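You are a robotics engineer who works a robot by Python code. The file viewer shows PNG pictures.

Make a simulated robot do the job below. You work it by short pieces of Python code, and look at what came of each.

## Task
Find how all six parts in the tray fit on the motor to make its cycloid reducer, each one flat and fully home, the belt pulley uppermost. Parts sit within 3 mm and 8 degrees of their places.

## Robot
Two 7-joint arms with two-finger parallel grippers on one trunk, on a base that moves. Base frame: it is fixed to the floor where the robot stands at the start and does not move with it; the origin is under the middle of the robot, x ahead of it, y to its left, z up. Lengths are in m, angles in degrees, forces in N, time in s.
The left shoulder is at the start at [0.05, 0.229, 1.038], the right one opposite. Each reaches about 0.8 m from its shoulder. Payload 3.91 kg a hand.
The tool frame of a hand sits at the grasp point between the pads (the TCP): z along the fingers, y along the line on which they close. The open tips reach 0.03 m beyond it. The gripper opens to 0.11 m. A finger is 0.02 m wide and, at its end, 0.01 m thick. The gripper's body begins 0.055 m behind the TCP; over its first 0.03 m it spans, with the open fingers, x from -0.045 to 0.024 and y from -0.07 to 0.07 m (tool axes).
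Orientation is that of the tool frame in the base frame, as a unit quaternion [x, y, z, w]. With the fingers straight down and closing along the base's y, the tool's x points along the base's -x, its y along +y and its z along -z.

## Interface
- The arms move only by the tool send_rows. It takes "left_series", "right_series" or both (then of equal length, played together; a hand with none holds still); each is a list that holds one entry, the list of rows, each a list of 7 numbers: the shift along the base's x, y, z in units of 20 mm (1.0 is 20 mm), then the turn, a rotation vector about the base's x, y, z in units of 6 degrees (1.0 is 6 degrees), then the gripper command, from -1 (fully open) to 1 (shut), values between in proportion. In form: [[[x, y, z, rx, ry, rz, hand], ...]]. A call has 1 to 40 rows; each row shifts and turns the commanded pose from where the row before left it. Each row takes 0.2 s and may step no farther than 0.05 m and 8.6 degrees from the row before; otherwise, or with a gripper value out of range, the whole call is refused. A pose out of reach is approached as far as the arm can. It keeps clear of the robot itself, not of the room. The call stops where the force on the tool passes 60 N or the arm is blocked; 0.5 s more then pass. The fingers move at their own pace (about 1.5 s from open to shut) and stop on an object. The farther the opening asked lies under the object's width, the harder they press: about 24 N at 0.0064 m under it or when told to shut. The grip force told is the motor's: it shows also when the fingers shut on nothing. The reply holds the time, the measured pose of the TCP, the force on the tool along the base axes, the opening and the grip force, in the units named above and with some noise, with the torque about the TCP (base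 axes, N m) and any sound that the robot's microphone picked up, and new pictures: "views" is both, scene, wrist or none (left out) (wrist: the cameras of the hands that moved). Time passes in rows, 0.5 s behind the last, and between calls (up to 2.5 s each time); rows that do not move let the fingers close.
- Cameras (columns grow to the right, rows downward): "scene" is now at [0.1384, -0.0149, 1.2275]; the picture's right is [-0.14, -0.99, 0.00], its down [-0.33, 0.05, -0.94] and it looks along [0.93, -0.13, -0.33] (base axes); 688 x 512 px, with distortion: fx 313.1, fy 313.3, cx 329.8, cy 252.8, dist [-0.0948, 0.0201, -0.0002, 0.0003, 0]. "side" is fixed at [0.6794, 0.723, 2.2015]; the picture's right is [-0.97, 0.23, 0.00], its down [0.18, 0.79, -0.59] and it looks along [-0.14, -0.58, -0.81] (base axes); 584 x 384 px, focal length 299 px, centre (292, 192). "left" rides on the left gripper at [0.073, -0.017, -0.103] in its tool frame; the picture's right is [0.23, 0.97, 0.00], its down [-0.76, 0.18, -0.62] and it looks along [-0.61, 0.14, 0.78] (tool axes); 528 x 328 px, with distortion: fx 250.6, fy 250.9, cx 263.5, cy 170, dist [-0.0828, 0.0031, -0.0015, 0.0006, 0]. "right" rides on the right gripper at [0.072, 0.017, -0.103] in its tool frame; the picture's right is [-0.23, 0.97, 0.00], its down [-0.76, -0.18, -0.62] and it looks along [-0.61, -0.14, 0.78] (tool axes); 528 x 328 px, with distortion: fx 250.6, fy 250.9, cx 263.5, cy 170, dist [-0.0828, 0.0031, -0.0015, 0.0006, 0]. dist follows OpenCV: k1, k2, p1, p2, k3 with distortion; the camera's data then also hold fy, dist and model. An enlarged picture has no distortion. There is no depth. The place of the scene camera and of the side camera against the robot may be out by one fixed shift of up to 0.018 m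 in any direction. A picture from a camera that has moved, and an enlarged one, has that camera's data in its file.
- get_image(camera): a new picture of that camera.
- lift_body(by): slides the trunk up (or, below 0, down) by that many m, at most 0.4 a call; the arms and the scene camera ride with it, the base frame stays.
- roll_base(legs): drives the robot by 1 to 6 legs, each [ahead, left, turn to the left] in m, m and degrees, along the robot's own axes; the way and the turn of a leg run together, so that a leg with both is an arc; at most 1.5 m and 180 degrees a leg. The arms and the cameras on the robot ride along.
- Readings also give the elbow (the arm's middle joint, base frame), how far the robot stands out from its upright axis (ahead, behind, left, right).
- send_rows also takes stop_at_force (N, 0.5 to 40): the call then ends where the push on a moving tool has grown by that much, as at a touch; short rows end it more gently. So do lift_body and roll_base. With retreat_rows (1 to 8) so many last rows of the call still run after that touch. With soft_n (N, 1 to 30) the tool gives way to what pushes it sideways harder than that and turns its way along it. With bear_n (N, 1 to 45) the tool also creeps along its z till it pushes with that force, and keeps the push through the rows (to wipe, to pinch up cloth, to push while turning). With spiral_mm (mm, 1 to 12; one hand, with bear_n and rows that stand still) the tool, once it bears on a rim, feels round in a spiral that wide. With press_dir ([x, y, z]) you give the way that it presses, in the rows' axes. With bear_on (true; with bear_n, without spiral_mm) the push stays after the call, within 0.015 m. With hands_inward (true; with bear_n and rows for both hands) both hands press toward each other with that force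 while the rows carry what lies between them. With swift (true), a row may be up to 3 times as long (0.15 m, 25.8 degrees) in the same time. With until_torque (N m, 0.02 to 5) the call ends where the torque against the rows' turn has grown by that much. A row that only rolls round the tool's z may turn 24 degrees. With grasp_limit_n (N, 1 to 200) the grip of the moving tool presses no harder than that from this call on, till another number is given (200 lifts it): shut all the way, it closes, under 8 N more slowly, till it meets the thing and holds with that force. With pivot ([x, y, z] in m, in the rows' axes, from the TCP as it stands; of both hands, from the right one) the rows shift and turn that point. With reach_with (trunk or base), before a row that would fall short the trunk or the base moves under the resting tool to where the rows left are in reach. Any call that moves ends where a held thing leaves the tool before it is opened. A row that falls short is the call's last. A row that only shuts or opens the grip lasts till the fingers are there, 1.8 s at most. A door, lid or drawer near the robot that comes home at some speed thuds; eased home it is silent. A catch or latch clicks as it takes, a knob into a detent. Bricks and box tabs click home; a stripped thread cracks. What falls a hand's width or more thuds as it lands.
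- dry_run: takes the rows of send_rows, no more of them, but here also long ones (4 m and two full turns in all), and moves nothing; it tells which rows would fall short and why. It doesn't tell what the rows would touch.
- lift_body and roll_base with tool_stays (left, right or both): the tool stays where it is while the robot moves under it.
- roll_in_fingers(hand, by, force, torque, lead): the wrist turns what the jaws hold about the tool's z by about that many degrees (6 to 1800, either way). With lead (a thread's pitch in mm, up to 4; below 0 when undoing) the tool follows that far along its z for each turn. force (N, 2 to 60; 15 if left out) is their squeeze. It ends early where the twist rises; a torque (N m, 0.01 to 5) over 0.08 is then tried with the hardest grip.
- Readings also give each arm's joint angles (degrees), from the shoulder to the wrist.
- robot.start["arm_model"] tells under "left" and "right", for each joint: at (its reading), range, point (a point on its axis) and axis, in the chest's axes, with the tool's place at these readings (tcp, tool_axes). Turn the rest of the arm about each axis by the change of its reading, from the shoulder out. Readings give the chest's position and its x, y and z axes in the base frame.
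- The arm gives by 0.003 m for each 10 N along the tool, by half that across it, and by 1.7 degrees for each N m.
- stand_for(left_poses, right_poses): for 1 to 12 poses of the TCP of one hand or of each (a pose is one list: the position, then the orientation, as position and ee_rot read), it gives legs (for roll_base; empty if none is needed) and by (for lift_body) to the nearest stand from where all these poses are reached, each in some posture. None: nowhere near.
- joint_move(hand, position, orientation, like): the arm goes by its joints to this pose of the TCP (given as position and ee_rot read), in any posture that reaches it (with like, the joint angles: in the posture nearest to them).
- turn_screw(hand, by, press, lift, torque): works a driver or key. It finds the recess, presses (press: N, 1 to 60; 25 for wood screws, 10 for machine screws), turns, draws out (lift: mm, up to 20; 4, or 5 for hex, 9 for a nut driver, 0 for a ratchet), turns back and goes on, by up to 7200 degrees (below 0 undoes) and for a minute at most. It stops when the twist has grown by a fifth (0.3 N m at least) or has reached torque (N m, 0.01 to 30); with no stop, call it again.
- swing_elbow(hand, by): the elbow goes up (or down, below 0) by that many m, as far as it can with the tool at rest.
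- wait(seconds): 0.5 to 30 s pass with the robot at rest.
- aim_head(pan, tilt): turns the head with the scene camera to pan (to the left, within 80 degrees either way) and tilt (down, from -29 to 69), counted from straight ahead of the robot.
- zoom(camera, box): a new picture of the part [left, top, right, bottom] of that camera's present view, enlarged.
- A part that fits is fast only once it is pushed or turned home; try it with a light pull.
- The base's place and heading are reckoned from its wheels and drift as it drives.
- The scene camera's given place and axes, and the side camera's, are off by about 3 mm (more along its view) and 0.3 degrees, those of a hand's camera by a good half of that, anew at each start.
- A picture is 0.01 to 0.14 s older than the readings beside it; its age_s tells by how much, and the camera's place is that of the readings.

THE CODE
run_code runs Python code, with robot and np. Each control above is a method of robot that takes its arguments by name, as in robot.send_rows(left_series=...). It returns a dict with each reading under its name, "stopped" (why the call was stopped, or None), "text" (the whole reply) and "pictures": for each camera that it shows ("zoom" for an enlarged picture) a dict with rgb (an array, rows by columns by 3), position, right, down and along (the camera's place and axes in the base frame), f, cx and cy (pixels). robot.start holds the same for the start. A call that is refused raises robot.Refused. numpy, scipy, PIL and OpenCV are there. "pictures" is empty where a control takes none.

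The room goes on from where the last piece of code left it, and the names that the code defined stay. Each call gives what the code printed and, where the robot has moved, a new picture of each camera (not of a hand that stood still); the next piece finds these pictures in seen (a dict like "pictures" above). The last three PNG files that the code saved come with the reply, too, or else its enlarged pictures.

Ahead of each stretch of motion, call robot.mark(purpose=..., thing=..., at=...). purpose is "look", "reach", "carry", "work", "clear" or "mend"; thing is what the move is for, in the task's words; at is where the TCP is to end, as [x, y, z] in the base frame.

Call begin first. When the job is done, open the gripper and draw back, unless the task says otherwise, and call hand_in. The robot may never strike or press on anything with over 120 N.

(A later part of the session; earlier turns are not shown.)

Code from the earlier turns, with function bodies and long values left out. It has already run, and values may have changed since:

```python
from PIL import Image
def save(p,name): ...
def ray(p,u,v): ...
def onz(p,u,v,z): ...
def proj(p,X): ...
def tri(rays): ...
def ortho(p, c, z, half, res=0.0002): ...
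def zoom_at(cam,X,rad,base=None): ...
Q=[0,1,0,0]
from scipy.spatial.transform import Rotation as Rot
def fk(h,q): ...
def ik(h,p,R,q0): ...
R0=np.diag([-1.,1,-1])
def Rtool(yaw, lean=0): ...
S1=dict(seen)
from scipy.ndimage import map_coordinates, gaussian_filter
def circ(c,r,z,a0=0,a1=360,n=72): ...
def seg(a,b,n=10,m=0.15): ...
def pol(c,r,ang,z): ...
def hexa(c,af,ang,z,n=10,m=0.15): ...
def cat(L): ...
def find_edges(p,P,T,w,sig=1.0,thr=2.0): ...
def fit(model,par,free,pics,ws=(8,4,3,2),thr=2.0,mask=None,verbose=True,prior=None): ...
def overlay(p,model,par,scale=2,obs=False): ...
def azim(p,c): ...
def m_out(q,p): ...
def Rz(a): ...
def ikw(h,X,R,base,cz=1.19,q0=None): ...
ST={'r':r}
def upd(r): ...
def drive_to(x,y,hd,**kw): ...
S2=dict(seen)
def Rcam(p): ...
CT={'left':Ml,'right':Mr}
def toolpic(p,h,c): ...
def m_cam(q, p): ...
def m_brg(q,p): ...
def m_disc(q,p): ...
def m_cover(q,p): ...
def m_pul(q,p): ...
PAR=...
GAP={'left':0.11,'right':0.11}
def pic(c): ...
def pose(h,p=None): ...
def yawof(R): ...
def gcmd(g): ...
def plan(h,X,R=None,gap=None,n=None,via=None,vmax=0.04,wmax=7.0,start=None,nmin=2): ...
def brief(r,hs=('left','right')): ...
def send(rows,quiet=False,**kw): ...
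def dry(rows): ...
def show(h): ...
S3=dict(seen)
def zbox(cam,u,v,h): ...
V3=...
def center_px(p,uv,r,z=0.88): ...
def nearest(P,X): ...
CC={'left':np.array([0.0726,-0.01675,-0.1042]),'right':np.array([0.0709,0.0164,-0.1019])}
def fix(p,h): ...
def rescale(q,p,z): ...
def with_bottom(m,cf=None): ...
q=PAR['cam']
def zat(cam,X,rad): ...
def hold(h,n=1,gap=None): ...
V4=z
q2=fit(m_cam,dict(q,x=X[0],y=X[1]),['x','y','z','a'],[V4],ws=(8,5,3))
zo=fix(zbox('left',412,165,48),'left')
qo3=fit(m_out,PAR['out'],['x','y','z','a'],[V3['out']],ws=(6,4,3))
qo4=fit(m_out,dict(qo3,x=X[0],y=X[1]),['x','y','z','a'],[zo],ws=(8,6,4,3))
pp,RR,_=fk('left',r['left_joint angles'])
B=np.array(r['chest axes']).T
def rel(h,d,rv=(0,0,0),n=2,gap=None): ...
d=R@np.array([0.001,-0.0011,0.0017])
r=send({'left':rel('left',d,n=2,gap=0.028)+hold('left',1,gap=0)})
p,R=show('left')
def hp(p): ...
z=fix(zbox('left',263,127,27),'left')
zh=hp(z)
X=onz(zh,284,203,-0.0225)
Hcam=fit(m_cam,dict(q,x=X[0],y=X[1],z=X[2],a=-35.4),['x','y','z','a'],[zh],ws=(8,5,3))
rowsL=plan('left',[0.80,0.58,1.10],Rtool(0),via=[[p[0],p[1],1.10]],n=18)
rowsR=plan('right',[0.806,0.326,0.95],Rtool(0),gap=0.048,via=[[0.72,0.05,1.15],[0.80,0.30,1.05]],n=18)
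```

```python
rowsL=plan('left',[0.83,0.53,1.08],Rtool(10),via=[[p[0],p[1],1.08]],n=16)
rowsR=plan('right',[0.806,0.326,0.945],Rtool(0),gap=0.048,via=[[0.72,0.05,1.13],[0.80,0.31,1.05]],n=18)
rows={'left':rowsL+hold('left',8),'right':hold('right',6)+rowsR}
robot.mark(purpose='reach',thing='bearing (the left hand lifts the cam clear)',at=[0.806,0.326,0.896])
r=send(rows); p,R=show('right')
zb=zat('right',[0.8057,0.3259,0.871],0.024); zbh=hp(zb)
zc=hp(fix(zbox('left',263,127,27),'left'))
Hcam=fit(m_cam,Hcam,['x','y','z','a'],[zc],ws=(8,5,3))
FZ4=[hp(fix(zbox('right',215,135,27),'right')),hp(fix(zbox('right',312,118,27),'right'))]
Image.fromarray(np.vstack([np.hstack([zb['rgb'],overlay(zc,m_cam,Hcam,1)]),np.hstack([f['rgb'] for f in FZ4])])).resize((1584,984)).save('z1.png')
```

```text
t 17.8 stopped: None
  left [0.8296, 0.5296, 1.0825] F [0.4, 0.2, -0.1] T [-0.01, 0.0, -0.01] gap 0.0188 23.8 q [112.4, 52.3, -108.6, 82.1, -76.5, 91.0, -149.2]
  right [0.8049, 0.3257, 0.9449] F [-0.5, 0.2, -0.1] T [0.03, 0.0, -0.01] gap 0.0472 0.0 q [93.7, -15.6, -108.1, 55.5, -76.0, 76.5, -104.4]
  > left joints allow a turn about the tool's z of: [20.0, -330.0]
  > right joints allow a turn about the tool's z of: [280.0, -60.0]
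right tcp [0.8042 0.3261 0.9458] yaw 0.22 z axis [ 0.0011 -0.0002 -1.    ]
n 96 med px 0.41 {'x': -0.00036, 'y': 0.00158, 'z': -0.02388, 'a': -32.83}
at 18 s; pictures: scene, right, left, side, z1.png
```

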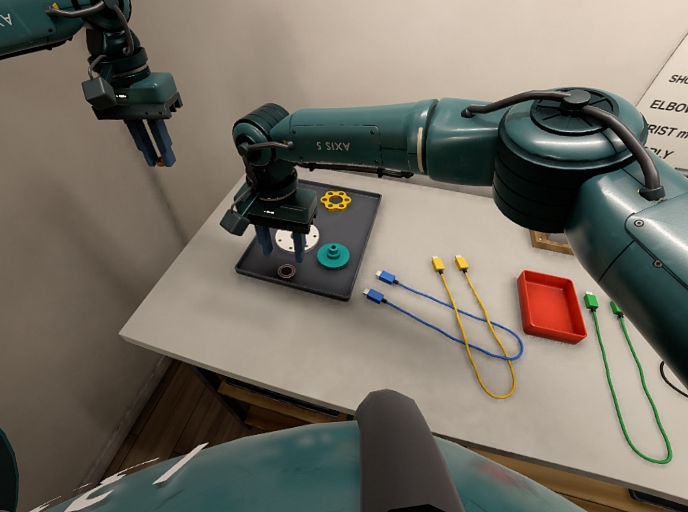

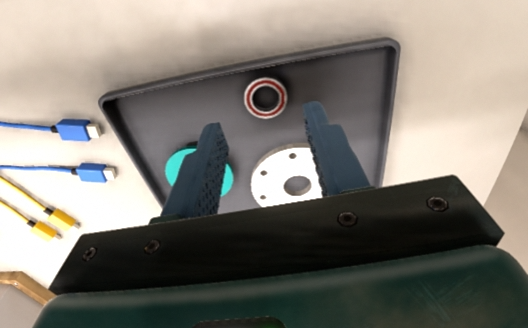

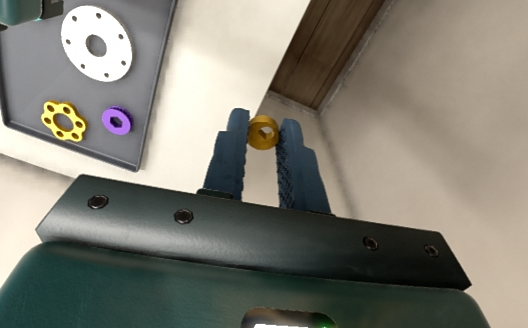

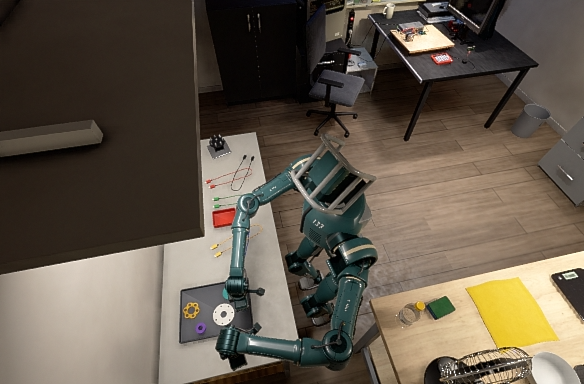

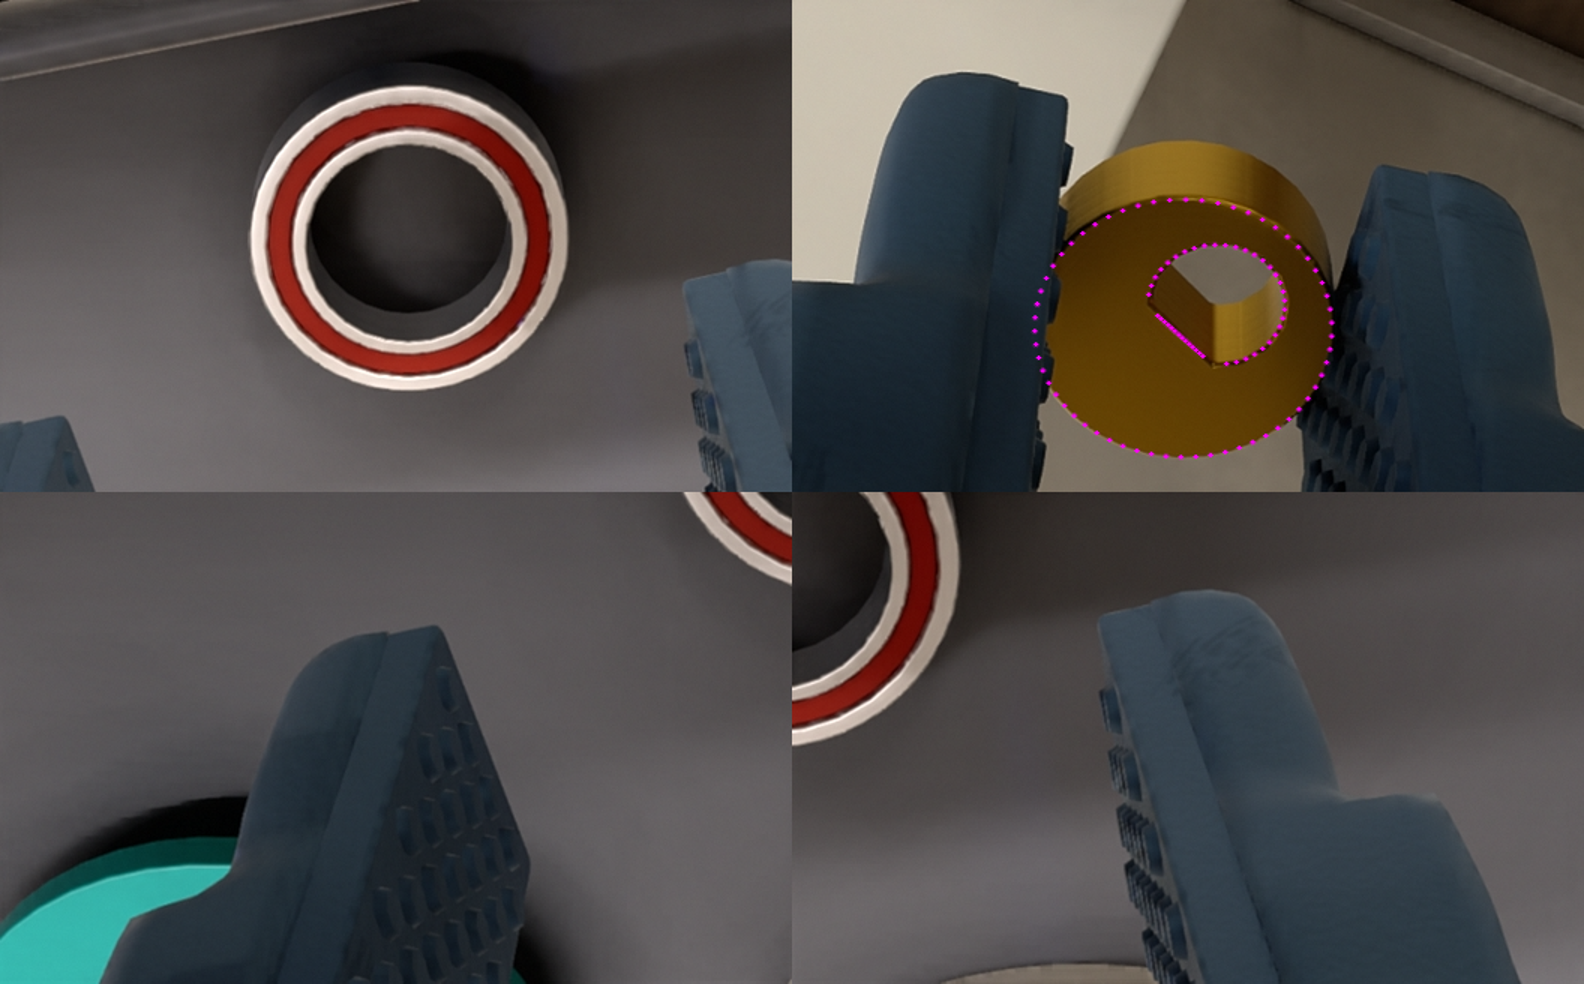

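```python
Hcam=fit(m_cam,dict(Hcam,x=-0.00095,y=0.0015,z=-0.023,a=-35),['x','y'],[zh],ws=(4,3))
print('fingers',onz(FZ4[0],439/1.5,(624-492)/1.5,-0.03),onz(FZ4[0],531/1.5,(862-492)/1.5,-0.03),onz(FZ4[1],(1097-792)/1.5,(616-492)/1.5,-0.03))
qb=PAR['bearing']; X=onz(zb,273,158,qb['z'])
qb2=fit(m_brg,dict(qb,x=X[0],y=X[1]),['x','y','z'],[zb],ws=(4,3,3))
zcv=fix(zbox('right',292,178,35),'right')
def m_cover_h(q,p):
    c=(q['x'],q['y']); z=q['z']
    return cat([circ(c,q['r'],z,n=60)]+[circ(pol(c,q['P'],q['a']+360/7*k,z),q['rh'],z,n=30) for k in range(7)])
def vis_mask(p,P,gap=None):
    # True where the point is not behind this camera's own fingers or gripper body
    h=p['cam']; g=(ST['r'][h+'_finger_gap'] if gap is None else gap)/2
    Rt=Rcam(p)@CT[h].T; X=(P-p['position'])@Rt+CC[h]; o=CC[h]; d=X-o; ok=np.ones(len(P),bool)
    for lo,hi in [([-.0115,g-.0008,.0],[.0115,g+.012,.031]),([-.0115,-g-.012,0],[.0115,-g+.0008,.031]),([-.012,g-.0008,-.06],[.012,g+.017,.011]),([-.012,-g-.017,-.06],[.012,-g+.0008,.011]),([-.05,-.075,-.1],[.0255,.075,-.054])]:
        t1=(np.array(lo)-o)/d; t2=(np.array(hi)-o)/d
        tn=np.minimum(t1,t2).max(1); tf=np.maximum(t1,t2).min(1)
        ok&=~((tn<tf)&(tn<1)&(tf>0))
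    return ok
X=onz(fix(pic('right'),'right'),297,186,0.871)
qc2=fit(m_cover_h,dict(PAR['cover'],x=X[0],y=X[1],z=0.871,P=0.036),['x','y','z','a','r','rh'],[zcv],ws=(8,5,3,2),mask=vis_mask)
Image.fromarray(np.vstack([overlay(zb,m_brg,qb2,1.5),overlay(zcv,m_cover_h,qc2,1.5)])).save('z1.png')
print('bearing in tool',R.T@(np.array([qb2['x'],qb2['y'],qb2['z']])-p))
# depth check of the left view V3
fit(m_cover_h,dict(PAR['cover'],P=0.036),['x','y','z','a','rh'],[V3['cover']],ws=(6,4,3,2),mask=lambda p,P:vis_mask(p,P,0.0357))
fit(m_disc,dict(PAR['disc'],P=0.025),['x','y','z','a','rh','r'],[V3['disc']],ws=(6,4,3,2),mask=lambda p,P:vis_mask(p,P,0.0357))
V5={n:zat('left',[PAR[n][k] for k in 'xyz'],rr) for n,rr in [('disc',0.042),('cover',0.055),('pulley',0.03)]}
t=[]
for n,m,fr,kw in [('disc',m_disc,['r','rh'],dict(P=0.025)),('cover',m_cover,['r','rh','R'],dict(P=0.036)),('pulley',m_pul,[],{})]:
    qq=fit(m,dict(PAR[n],**kw),['x','y'],[V5[n]],ws=(12,8,5),verbose=False)
    qq=fit(m,qq,['x','y','z','a']+fr,[V5[n]],ws=(5,3,2)); t.append(overlay(V5[n],m,qq,1)); V5[n]['fit']=qq
Image.fromarray(np.hstack(t)).save('z2.png')
```

```text
n 98 med px 0.23 {'x': -0.00094, 'y': 0.00154}
fingers [-0.0096 -0.0245 -0.03  ] [ 0.0095 -0.0244 -0.03  ] [-0.0096  0.0245 -0.03  ]
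n 240 med px 0.17 {'x': 0.80554, 'y': 0.32716, 'z': 0.87103}
n 98 med px 0.14 {'x': 0.89692, 'y': 0.33791, 'z': 0.87103, 'a': 178.68, 'r': 0.01356, 'rh': 0.00334}
bearing in tool [-0.0013  0.0011  0.0748]
n 34 med px 0.08 {'x': 0.89622, 'y': 0.33702, 'z': 0.87097, 'a': 178.6, 'rh': 0.00333}
n 76 med px 0.12 {'x': 1.02828, 'y': 0.29007, 'z': 0.87011, 'a': -15.83, 'rh': 0.00591, 'r': 0.01624}
n 204 med px 0.12 {'x': 1.02802, 'y': 0.28876, 'z': 0.86949, 'a': -15.81, 'r': 0.01625, 'rh': 0.00587}
n 290 med px 0.10 {'x': 0.89604, 'y': 0.33646, 'z': 0.86993, 'a': 178.66, 'r': 0.01348, 'rh': 0.00325, 'R': 0.0439}
n 132 med px 0.14 {'x': 0.99168, 'y': 0.37021, 'z': 0.8755, 'a': -5.29}
at 18 s; pictures: z1.png, z2.png
```

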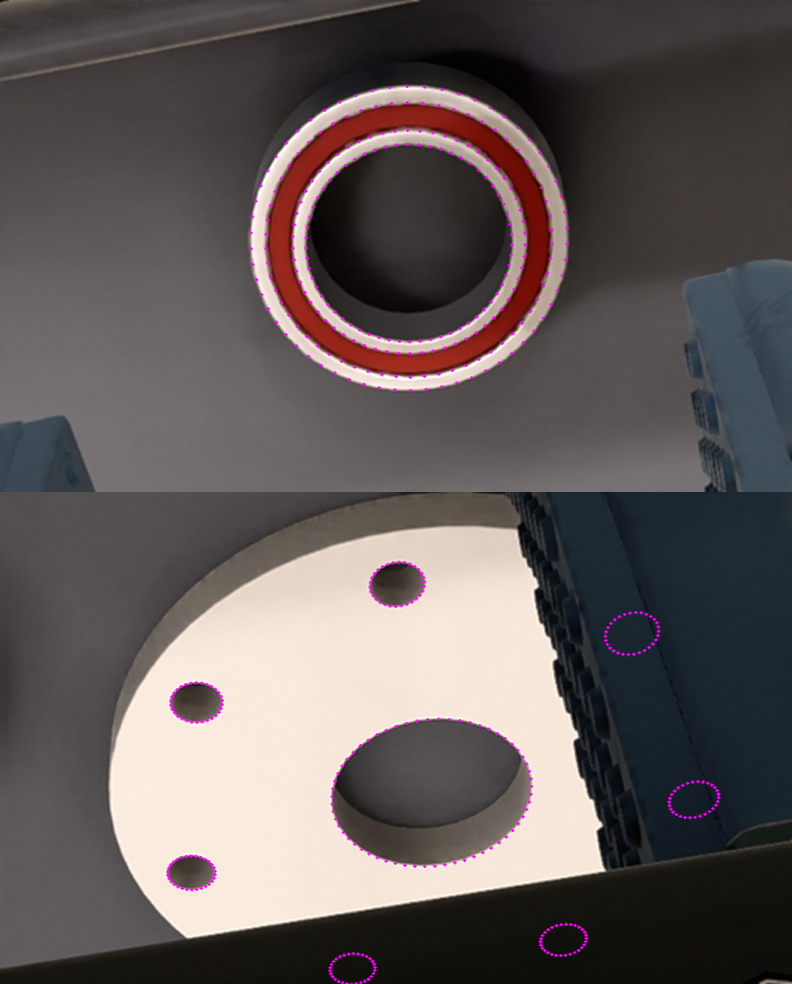

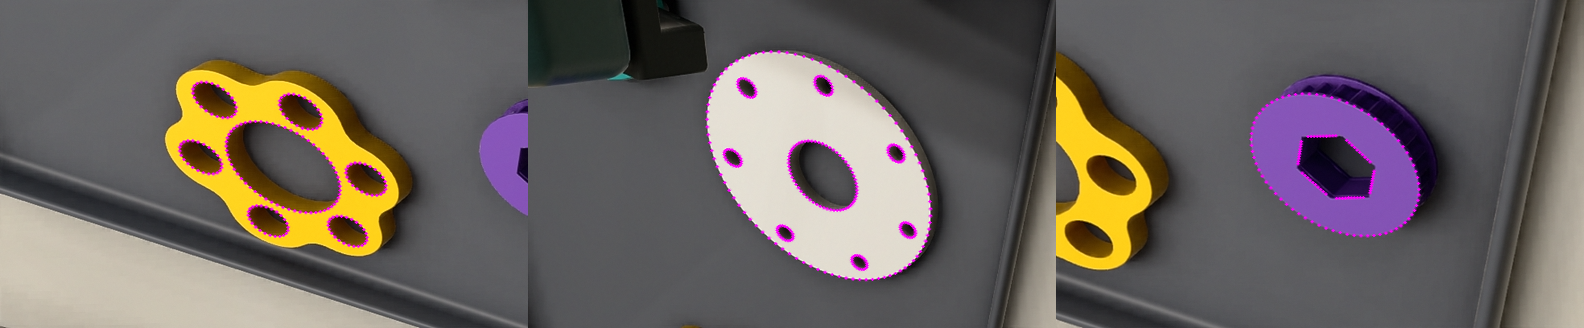

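```python
tgt=[qb2['x'],qb2['y'],qb2['z']+0.0246]
r=send({'right':plan('right',tgt,None,gap=0.042,n=6)}); 
zb=hp(fix(zbox('right',264,128,36),'right'))
def grid_init(model,q,p,rng=0.004,step=0.0004,mask=None,extra=None):
    g=gaussian_filter(p['rgb'].astype(np.float32),(1.5,1.5,0)); gy,gx=np.gradient(g,axis=(0,1)); best=(-1,None)
    for ex in (extra or [{}]):
        q0=dict(q,**ex); P,T=model(q0,p); t=proj(p,P+T*1e-5)-proj(p,P); t/=np.linalg.norm(t,axis=1)[:,None]
        ok=mask(p,P) if mask else np.ones(len(P),bool); P=P[ok];t=t[ok]; H,W=g.shape[:2]
        for dx in np.arange(-rng,rng+1e-9,step):
            for dy in np.arange(-rng,rng+1e-9,step):
                uv=np.round(proj(p,P+[dx,dy,0])).astype(int); k=(uv[:,0]>=0)&(uv[:,0]<W)&(uv[:,1]>=0)&(uv[:,1]<H); u,v=uv[k].T
                s=np.sqrt(np.linalg.norm(gx[v,u]*t[k,1:2]-gy[v,u]*t[k,0:1],axis=1)).sum()
                if s>best[0]: best=(s,dict(q0,x=q0['x']+dx,y=q0['y']+dy))
    return best[1]
Hb=grid_init(m_brg,dict(qb2,x=0,y=0,z=-0.0246),zb,0.003,0.0002,vis_mask)
Hb=fit(m_brg,Hb,['x','y','z'],[zb],ws=(4,3,3),mask=vis_mask)
d=np.array([Hb['x'],Hb['y'],Hb['z']+0.0243])
assert np.linalg.norm(d)<0.004
rows=(rel('right',d,n=1) if np.linalg.norm(d)>0.0008 else [])+hold('right',1,gap=0)
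r=send({'right':rows}); p,R=show('right')
zb=hp(fix(zbox('right',264,128,36),'right'))
Hb=grid_init(m_brg,dict(qb2,x=0,y=0,z=-0.0243),zb,0.003,0.0002,vis_mask)
Hb=fit(m_brg,Hb,['x','y','z'],[zb],ws=(4,3,3),mask=vis_mask)
Image.fromarray(overlay(zb,m_brg,Hb)).save('z1.png')
```

```text
t 19.4 stopped: None
  right [0.8058, 0.326, 0.8947] F [0.1, 0.4, 0.5] T [-0.04, -0.03, -0.01] gap 0.0426 0.1 q [87.9, -17.3, -111.1, 51.7, -78.6, 72.7, -105.7]
  > right joints allow a turn about the tool's z of: [280.0, -60.0]
n 240 med px 0.20 {'x': 0.00091, 'y': 0.00073, 'z': -0.02426}
t 20.1 stopped: None
  right [0.8076, 0.3254, 0.8964] F [0.3, -0.8, 0.4] T [0.01, -0.01, -0.01] gap 0.0308 23.9 q [87.9, -17.5, -111.0, 51.1, -78.5, 72.9, -106.1]
  > right joints allow a turn about the tool's z of: [280.0, -60.0]
right tcp [0.8074 0.3281 0.8959] yaw 0.25 z axis [ 0.0022  0.0005 -1.    ]
n 225 med px 0.23 {'x': -0.0002, 'y': -2e-05, 'z': -0.0251}
at 20 s; pictures: scene, right, side, z1.png
```

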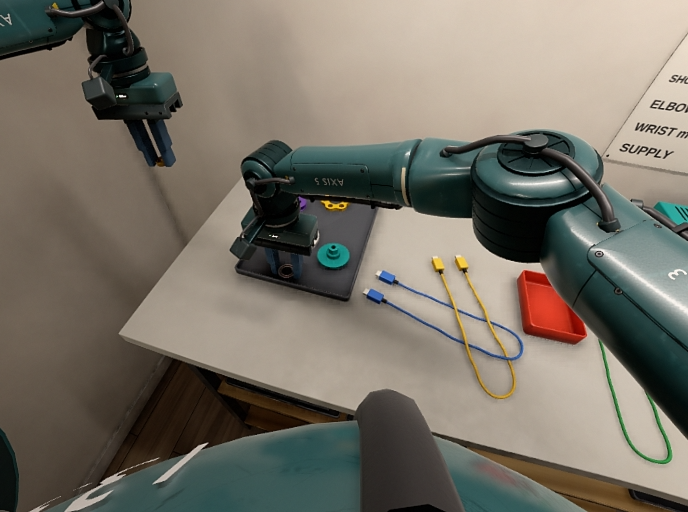

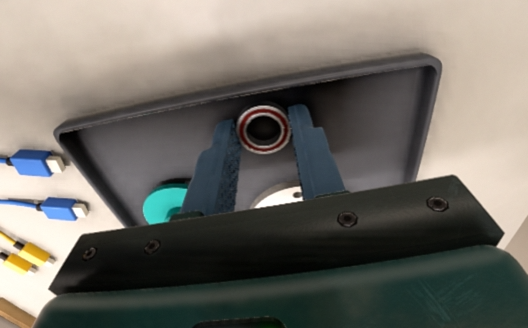

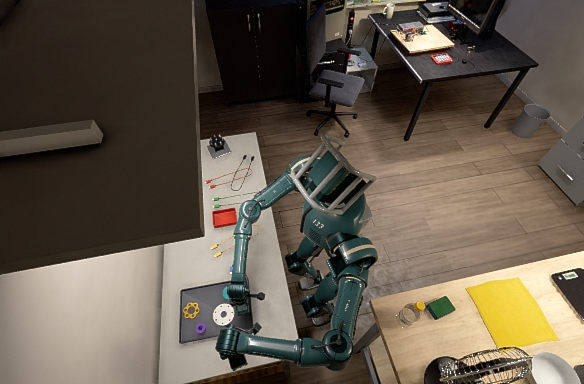

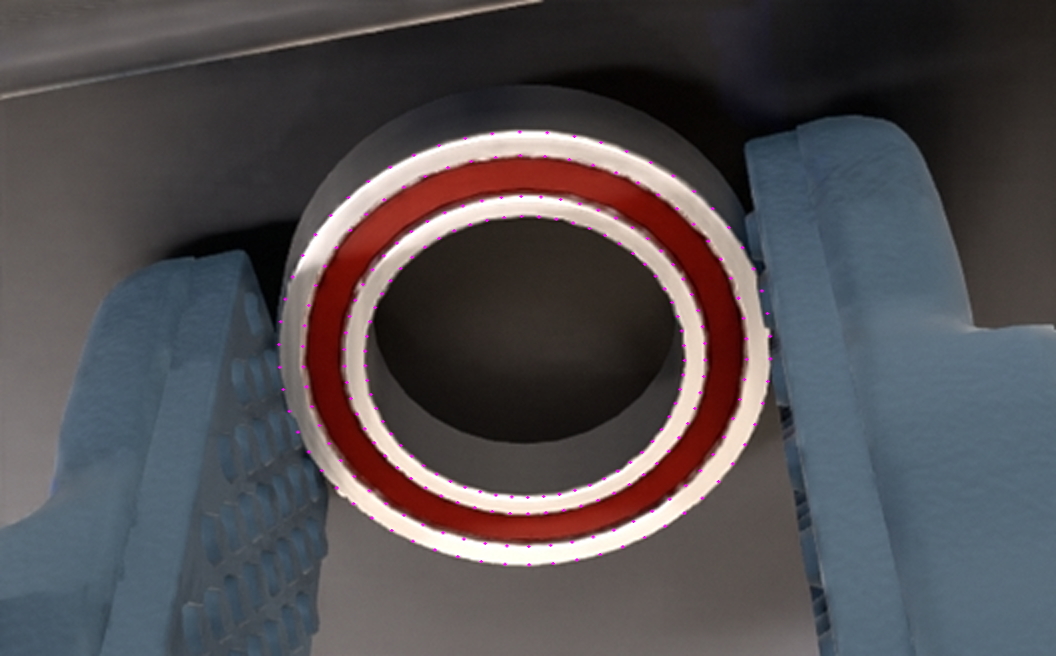

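```python
def body(v):
    r=ST['r']; B=np.array(r['chest axes']).T; X=B@np.array([v[0],v[1],0])+r['chest position']; X[2]=v[2]; return X
MOT=np.array([0.829,-0.636,0.951])
robot.mark(purpose='carry',thing='cam and bearing to the motor',at=[0.829,-0.636,1.0])
tg=body([0.46,-0.18,1.08])
r=send({'right':plan('right',tg,Rtool(7),via=[[p[0],p[1],1.06]],n=14)})
r=drive_to(0.34,-0.69,0); brief(r); print(r['robot x, y, heading'],r['chest position'])
M1={c:zat(c,MOT-[0,0,0.01],0.055) for c in ['scene','left','right']}
Image.fromarray(np.hstack([M1['left']['rgb'],M1['right']['rgb']])).resize((1584,492)).save('z1.png'); save(M1['scene'],'z2.png')
```

```text
t 23.3 stopped: None
  right [0.8375, 0.008, 1.0793] F [-0.5, 0.1, -0.6] T [-0.01, -0.02, 0.02] gap 0.0308 23.5 q [113.3, 41.2, -106.0, 100.1, -72.5, 86.9, -123.7]
  > right joints allow a turn about the tool's z of: [310.0, -50.0]
t 27.5 stopped: stopped in leg 1: the robot was blocked (the scanner: something stands in the base's way); the commanded pose is now the measured one
  left [0.8376, 0.4493, 1.0827] F [-0.2, 0.3, -0.1] T [-0.03, -0.02, -0.03] gap 0.0188 23.8 q [112.4, 52.3, -108.6, 82.1, -76.5, 91.0, -149.2]
  right [0.8372, -0.0735, 1.0788] F [0.2, 1.0, 0.2] T [0.0, 0.0, 0.03] gap 0.0308 23.7 q [113.3, 41.1, -106.1, 100.1, -72.5, 86.9, -123.7]
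  > stops so far: 1
  > stopped in leg 1: the robot was blocked (the scanner: something stands in the base's way); the commanded pose is now the measured one
[0.3629, 0.0548, 6.4] [0.3609, 0.0535, 1.1883]
at 28 s; pictures: scene, right, left, side, z1.png, z2.png
```

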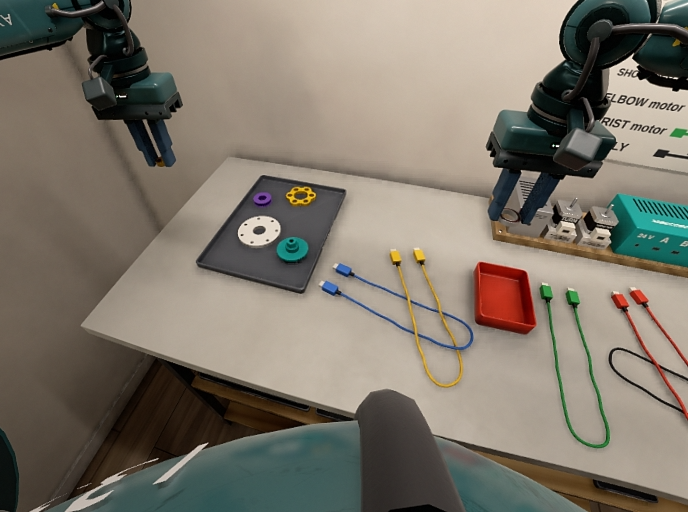

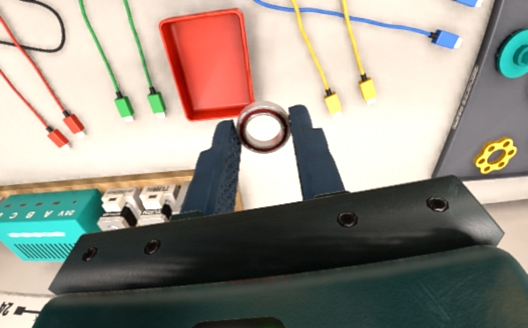

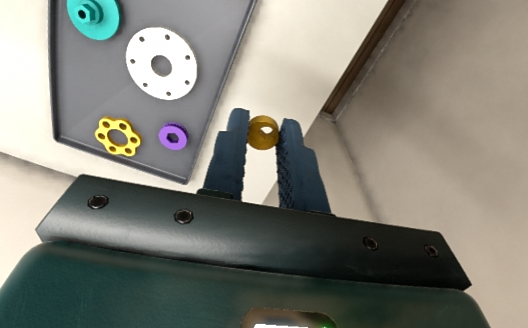

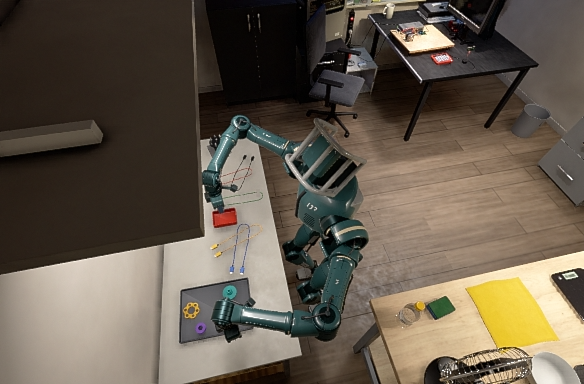

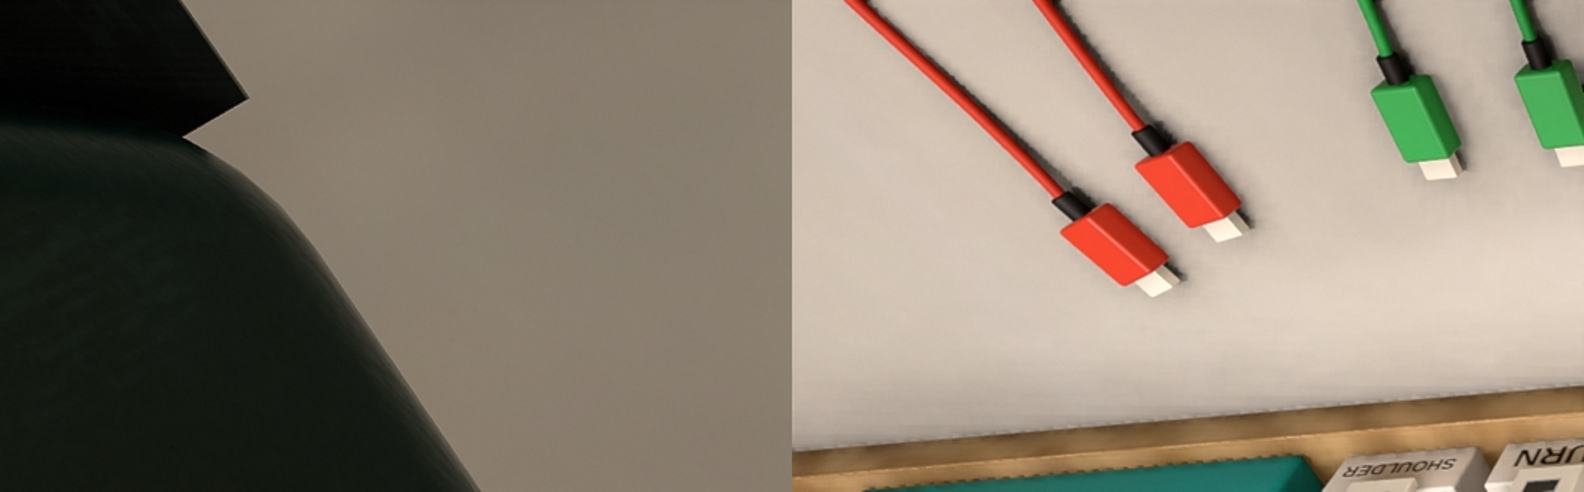

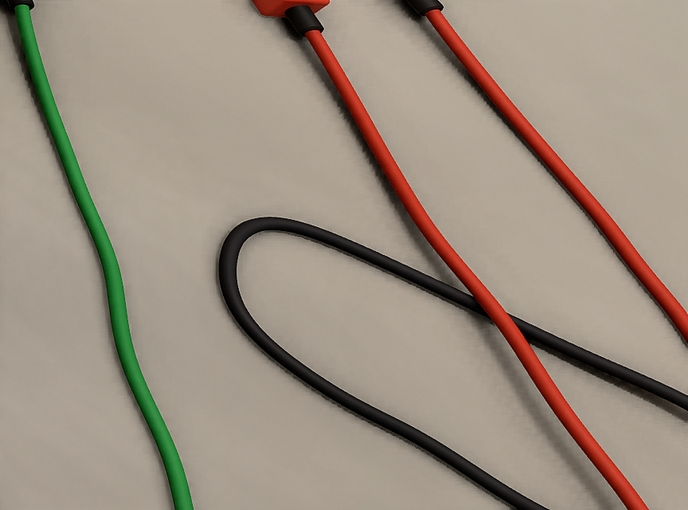

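```python
save(robot.zoom(camera='side',box=[240,130,440,320])['pictures']['zoom'],'z3.png')
s=robot.stand_for(left_poses=[[0.83,-0.636,0.98]+Q],right_poses=[[0.83,-0.85,0.98]+Q]); print(s['text'])
```

```text
legs: [[-0.15, -0.825, 0.0]]
by: 0.0
at 28 s; pictures: scene, side, z3.png
```

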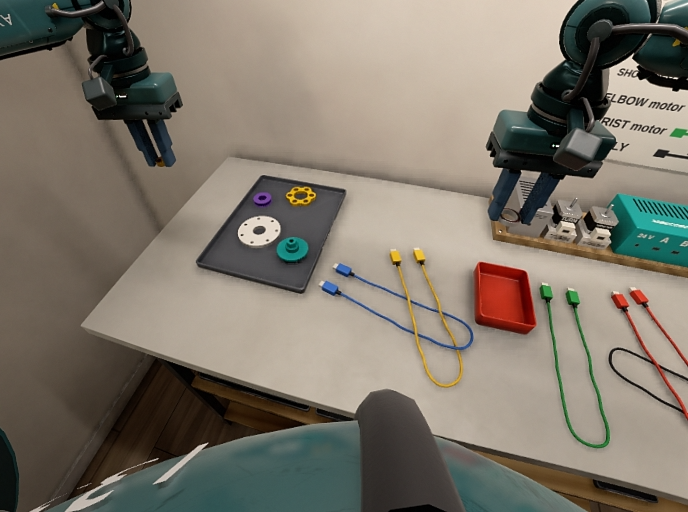

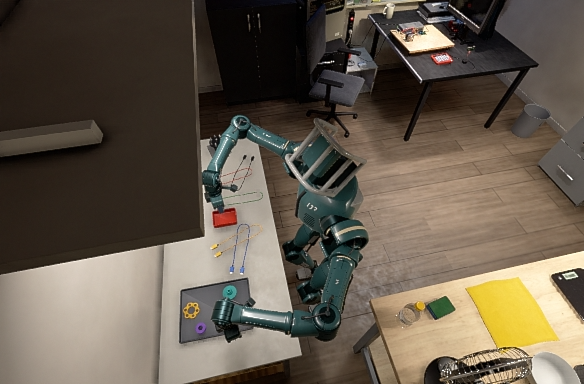

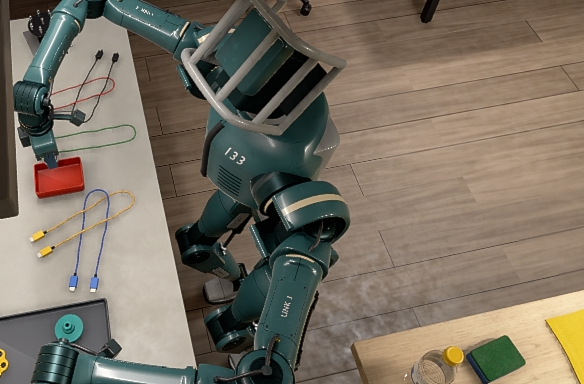

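```python
def drive_path(pts,**kw):
    bx,by,bh=ST['r']['robot x, y, heading']; legs=[]
    for x,y,hd in pts:
        th=hd-bh; d=(Rz(bh+th/2).T@np.array([x-bx,y-by,0]))[:2]/np.sinc(np.radians(th)/2/np.pi)
        legs.append([float(d[0]),float(d[1]),float(th)]); bx,by,bh=x,y,hd
    return upd(robot.roll_base(legs=legs,**kw))
robot.mark(purpose='carry',thing='cam and bearing to the motor',at=[0.829,-0.636,1.0])
r=drive_path([(0.305,-0.07,0),(0.30,-0.70,0)]); brief(r); print(r['robot x, y, heading'],r['chest position'],r['chest axes'])
M1={c:zat(c,MOT-[0,0,0.01],0.06) for c in ['scene','left','right']}
Image.fromarray(np.hstack([M1['left']['rgb'],M1['right']['rgb']])).resize((1584,492)).save('z1.png'); save(M1['scene'],'z2.png')
```

```text
t 34.6 stopped: None
  left [0.8149, -0.3648, 1.0809] F [-0.4, -0.7, 0.3] T [0.02, -0.03, 0.07] gap 0.0188 24.1 q [112.4, 52.3, -108.6, 82.1, -76.5, 91.0, -149.2]
  right [0.7613, -0.8851, 1.0785] F [-0.3, -0.9, -0.5] T [0.01, -0.03, 0.02] gap 0.0308 24.2 q [113.3, 41.1, -106.1, 100.1, -72.5, 86.9, -123.7]
  > stops so far: 1
[0.301, -0.7041, 0.3] [0.2991, -0.7054, 1.1874] [[1.0, 0.0029, 0.0], [-0.0029, 1.0, 0.0008], [0.0, -0.0008, 1.0]]
at 35 s; pictures: scene, right, left, side, z1.png, z2.png
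```

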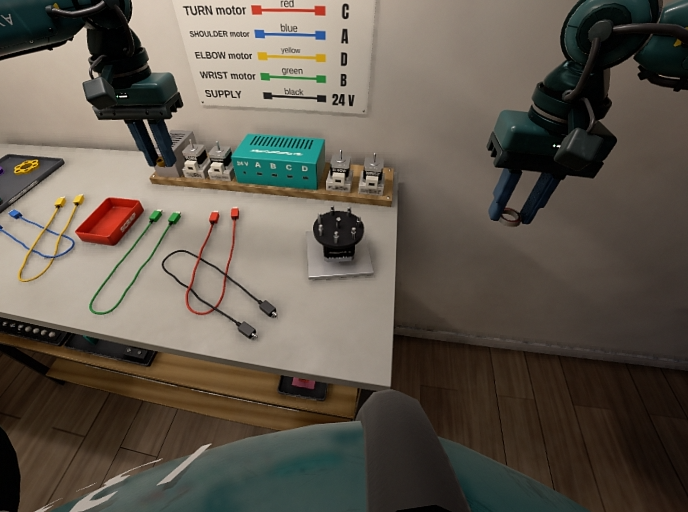

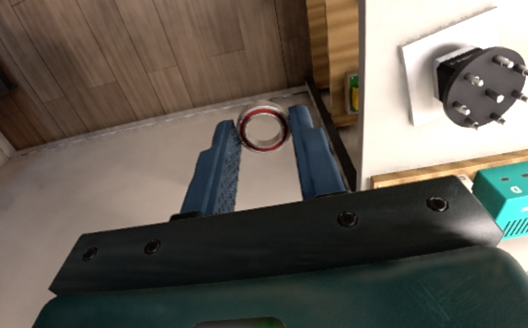

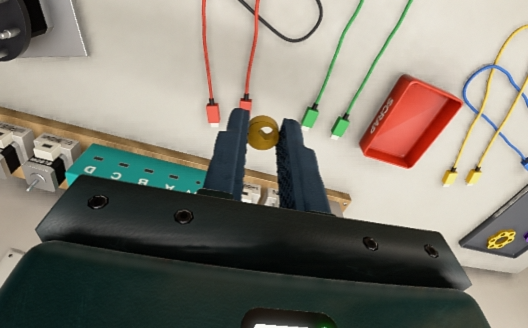

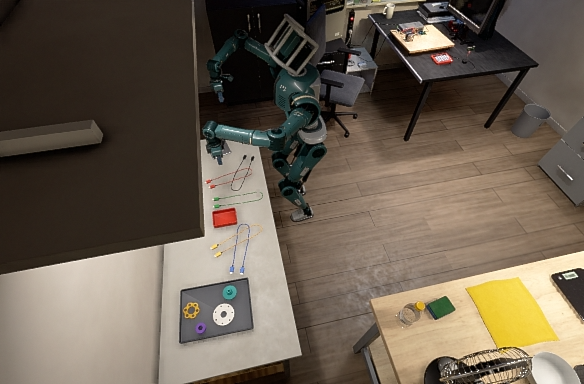

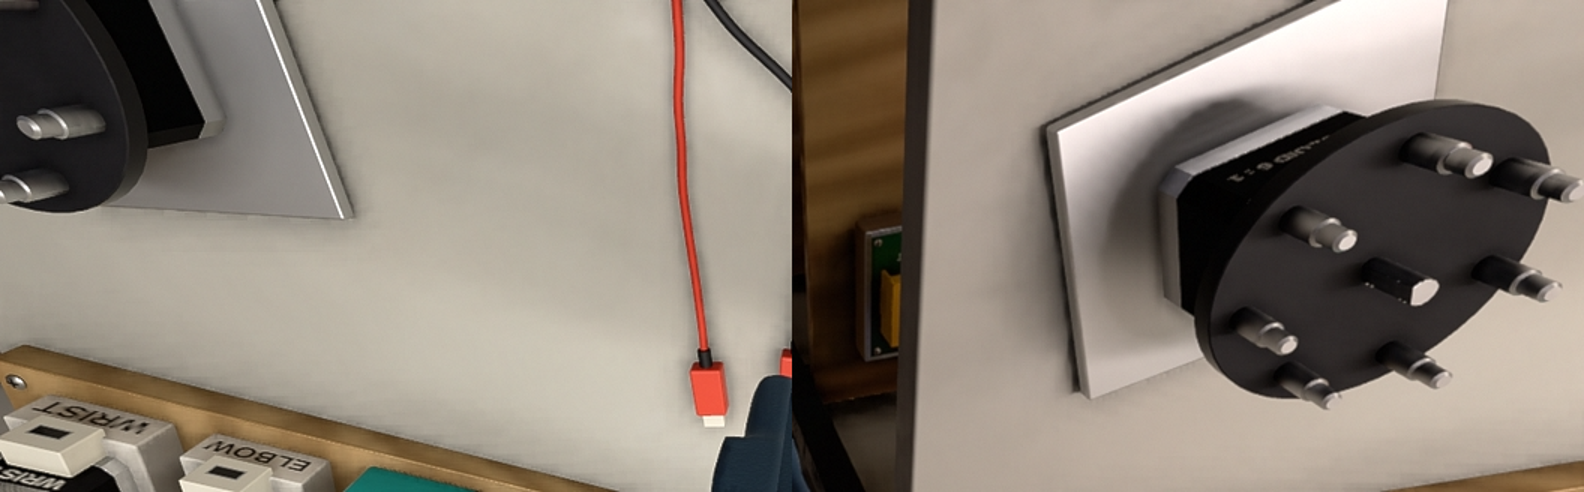

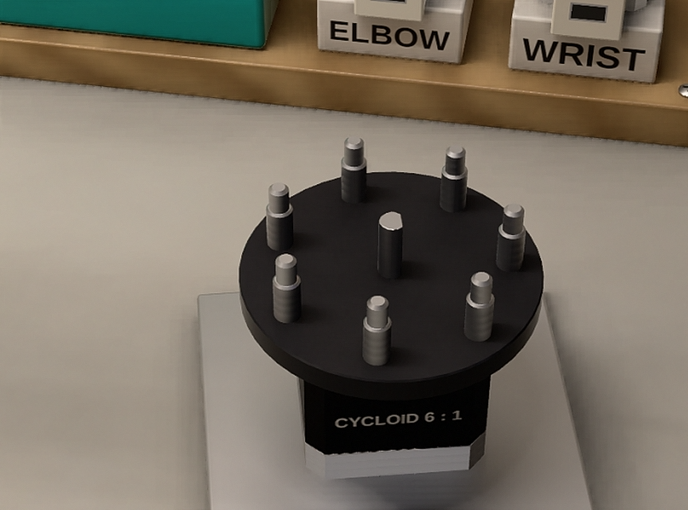

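```python
def sil(p,c,r,z0,z1,n=6):
    az=azim(p,c); D=np.linalg.norm(np.array(p['position'])[:2]-np.array(c)[:2]); h=np.degrees(np.arccos(min(1,r/D)))
    return [seg(pol(c,r,az+s*h,z0),pol(c,r,az+s*h,z1),n,0.1) for s in (-1,1)]
def pins(q): return [pol((q['x'],q['y']),q['P'],q['a']+360/7*k,q['z']) for k in range(7)]
def m_pins(q,p):
    # z: top of the black plate
    z=q['z']; L=[]
    for c in pins(q):
        L+=[circ(c,q['rt'],z+q['h2'],n=14)]+sil(p,c,q['r2'],z+q['h1']+.002,z+q['h2']-.001)
    return cat(L)
def m_shaft(q,p):
    c=(q['x'],q['y']); z=q['z']+q['hs']; a=q['as']; h=np.degrees(np.arccos(np.clip(q['f']/q['rs'],-1,1)))
    return cat([circ(c,q['rs'],z,a+h+10,a+360-h-10,30),seg(pol(c,q['rs'],a-h,z),pol(c,q['rs'],a+h,z),14)])
def m_mot(q,p):
    z=q['z']; L=[m_pins(q,p),circ((q['x'],q['y']),q['R'],z,n=90),m_shaft(q,p)]
    for c in pins(q):
        az=azim(p,c); L+=sil(p,c,q['r1'],z+.001,z+q['h1']-.001)+[circ(c,q['r1'],z,az-60,az+60,8)]
    return cat(L)
def init_mot(p,uvs,q):
    # uvs: pixel places of pin tops
    best=None
    for zt in np.arange(-0.03,0.03,0.0002)+q['z']+q['h2']:
        X=np.array([onz(p,*uv,zt) for uv in uvs]); A=np.c_[2*X[:,:2],np.ones(len(X))]; s=np.linalg.lstsq(A,(X[:,:2]**2).sum(1),rcond=None)[0]
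        rr=np.sqrt(s[2]+s[0]**2+s[1]**2)
        if best is None or abs(rr-q['P'])<best[0]: best=(abs(rr-q['P']),s[:2],zt,X)
    _,c,zt,X=best; a=np.degrees(np.angle(np.mean(np.exp(7j*np.arctan2(X[:,1]-c[1],X[:,0]-c[0])))))/7
    return dict(q,x=c[0],y=c[1],z=zt-q['h2'],a=a)
qm=dict(x=0,y=0,z=0.929,a=0,P=0.036,rt=0.0022,r2=0.003,r1=0.004,h1=0.0135,h2=0.022,R=0.044,hs=0.021,rs=0.0039,f=0.003); qm['as']=-75
qs=init_mot(M1['scene'],[(354,142),(455.5,151),(514,209),(481.5,278),(377,302),(286,260),(278,189)],qm)
qr=init_mot(M1['right'],[((u-792)/1.5,v/1.5) for u,v in [(1479,165),(1574,190),(1551,292),(1443,380),(1331,401),(1287,345),(1345,242)]],qm)
print(qs,qr)
Ms=zat('scene',[qs['x'],qs['y'],qs['z']+.01],0.05); Mr_=zat('right',[qr['x'],qr['y'],qr['z']+.012],0.05)
qs=fit(m_pins,qs,['x','y','z','a','rt','r2'],[Ms],ws=(4,3,2))
qs=fit(m_mot,qs,['x','y','z','a','rt','r2','r1','h2','R','hs'],[Ms],ws=(6,4,3,2))
qs=fit(m_shaft,qs,['as','hs','f','rs'],[Ms],ws=(3,2,2))
qr=dict(qs,x=qr['x'],y=qr['y'],z=qr['z']+qr['h2']-qs['h2'])
qr=fit(m_pins,qr,['x','y','z','a','rt','r2'],[Mr_],ws=(4,3,2))
qr=fit(m_mot,qr,['x','y','z','a','rt','r2','r1','h2','R','hs'],[Mr_],ws=(4,3,2))
qr=fit(m_shaft,qr,['as','hs','f','rs'],[Mr_],ws=(3,2,2))
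Image.fromarray(overlay(Ms,m_mot,qs,3)[330:1200,450:1600]).save('z1.png');Image.fromarray(overlay(Mr_,m_mot,qr,3)).save('z2.png')
Image.fromarray(np.hstack([ortho(pp,[q_['x'],q_['y']],q_['z']+q_['hs'],0.008,0.00004) for pp,q_ in [(Ms,qs),(zat('right',[qr['x'],qr['y'],qr['z']+.02],0.01),qr)]])).save('z3.png')
```

```text
{'x': np.float64(0.8259577986402307), 'y': np.float64(-0.6507454440675418), 'z': np.float64(0.9391999999999998), 'a': np.float64(-25.252315478576055), 'P': 0.036, 'rt': 0.0022, 'r2': 0.003, 'r1': 0.004, 'h1': 0.0135, 'h2': 0.022, 'R': 0.044, 'hs': 0.021, 'rs': 0.0039, 'f': 0.003, 'as': -75} {'x': np.float64(0.8327265392375262), 'y': np.float64(-0.6486363451475694), 'z': np.float64(0.9299999999999998), 'a': np.float64(-25.27635065137107), 'P': 0.036, 'rt': 0.0022, 'r2': 0.003, 'r1': 0.004, 'h1': 0.0135, 'h2': 0.022, 'R': 0.044, 'hs': 0.021, 'rs': 0.0039, 'f': 0.003, 'as': -75}
n 166 med px 0.19 {'x': 0.82518, 'y': -0.65077, 'z': 0.9397, 'a': -25.33, 'rt': 0.00302, 'r2': 0.00296}
n 417 med px 0.28 {'x': 0.82567, 'y': -0.65069, 'z': 0.94028, 'a': -25.34, 'rt': 0.00302, 'r2': 0.00299, 'r1': 0.00403, 'h2': 0.02097, 'R': 0.04566, 'hs': 0.01973}
n 44 med px 0.15 {'as': -77.44, 'hs': 0.01974, 'f': 0.0027, 'rs': 0.00388}
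n 158 med px 0.24 {'x': 0.83254, 'y': -0.6491, 'z': 0.93102, 'a': -25.37, 'rt': 0.00301, 'r2': 0.00293}
n 406 med px 0.26 {'x': 0.83244, 'y': -0.64925, 'z': 0.93107, 'a': -25.38, 'rt': 0.00301, 'r2': 0.00293, 'r1': 0.00399, 'h2': 0.02108, 'R': 0.04543, 'hs': 0.0199}
n 44 med px 0.11 {'as': -77.4, 'hs': 0.01989, 'f': 0.0027, 'rs': 0.00394}
at 35 s; pictures: z1.png, z2.png, z3.png
```

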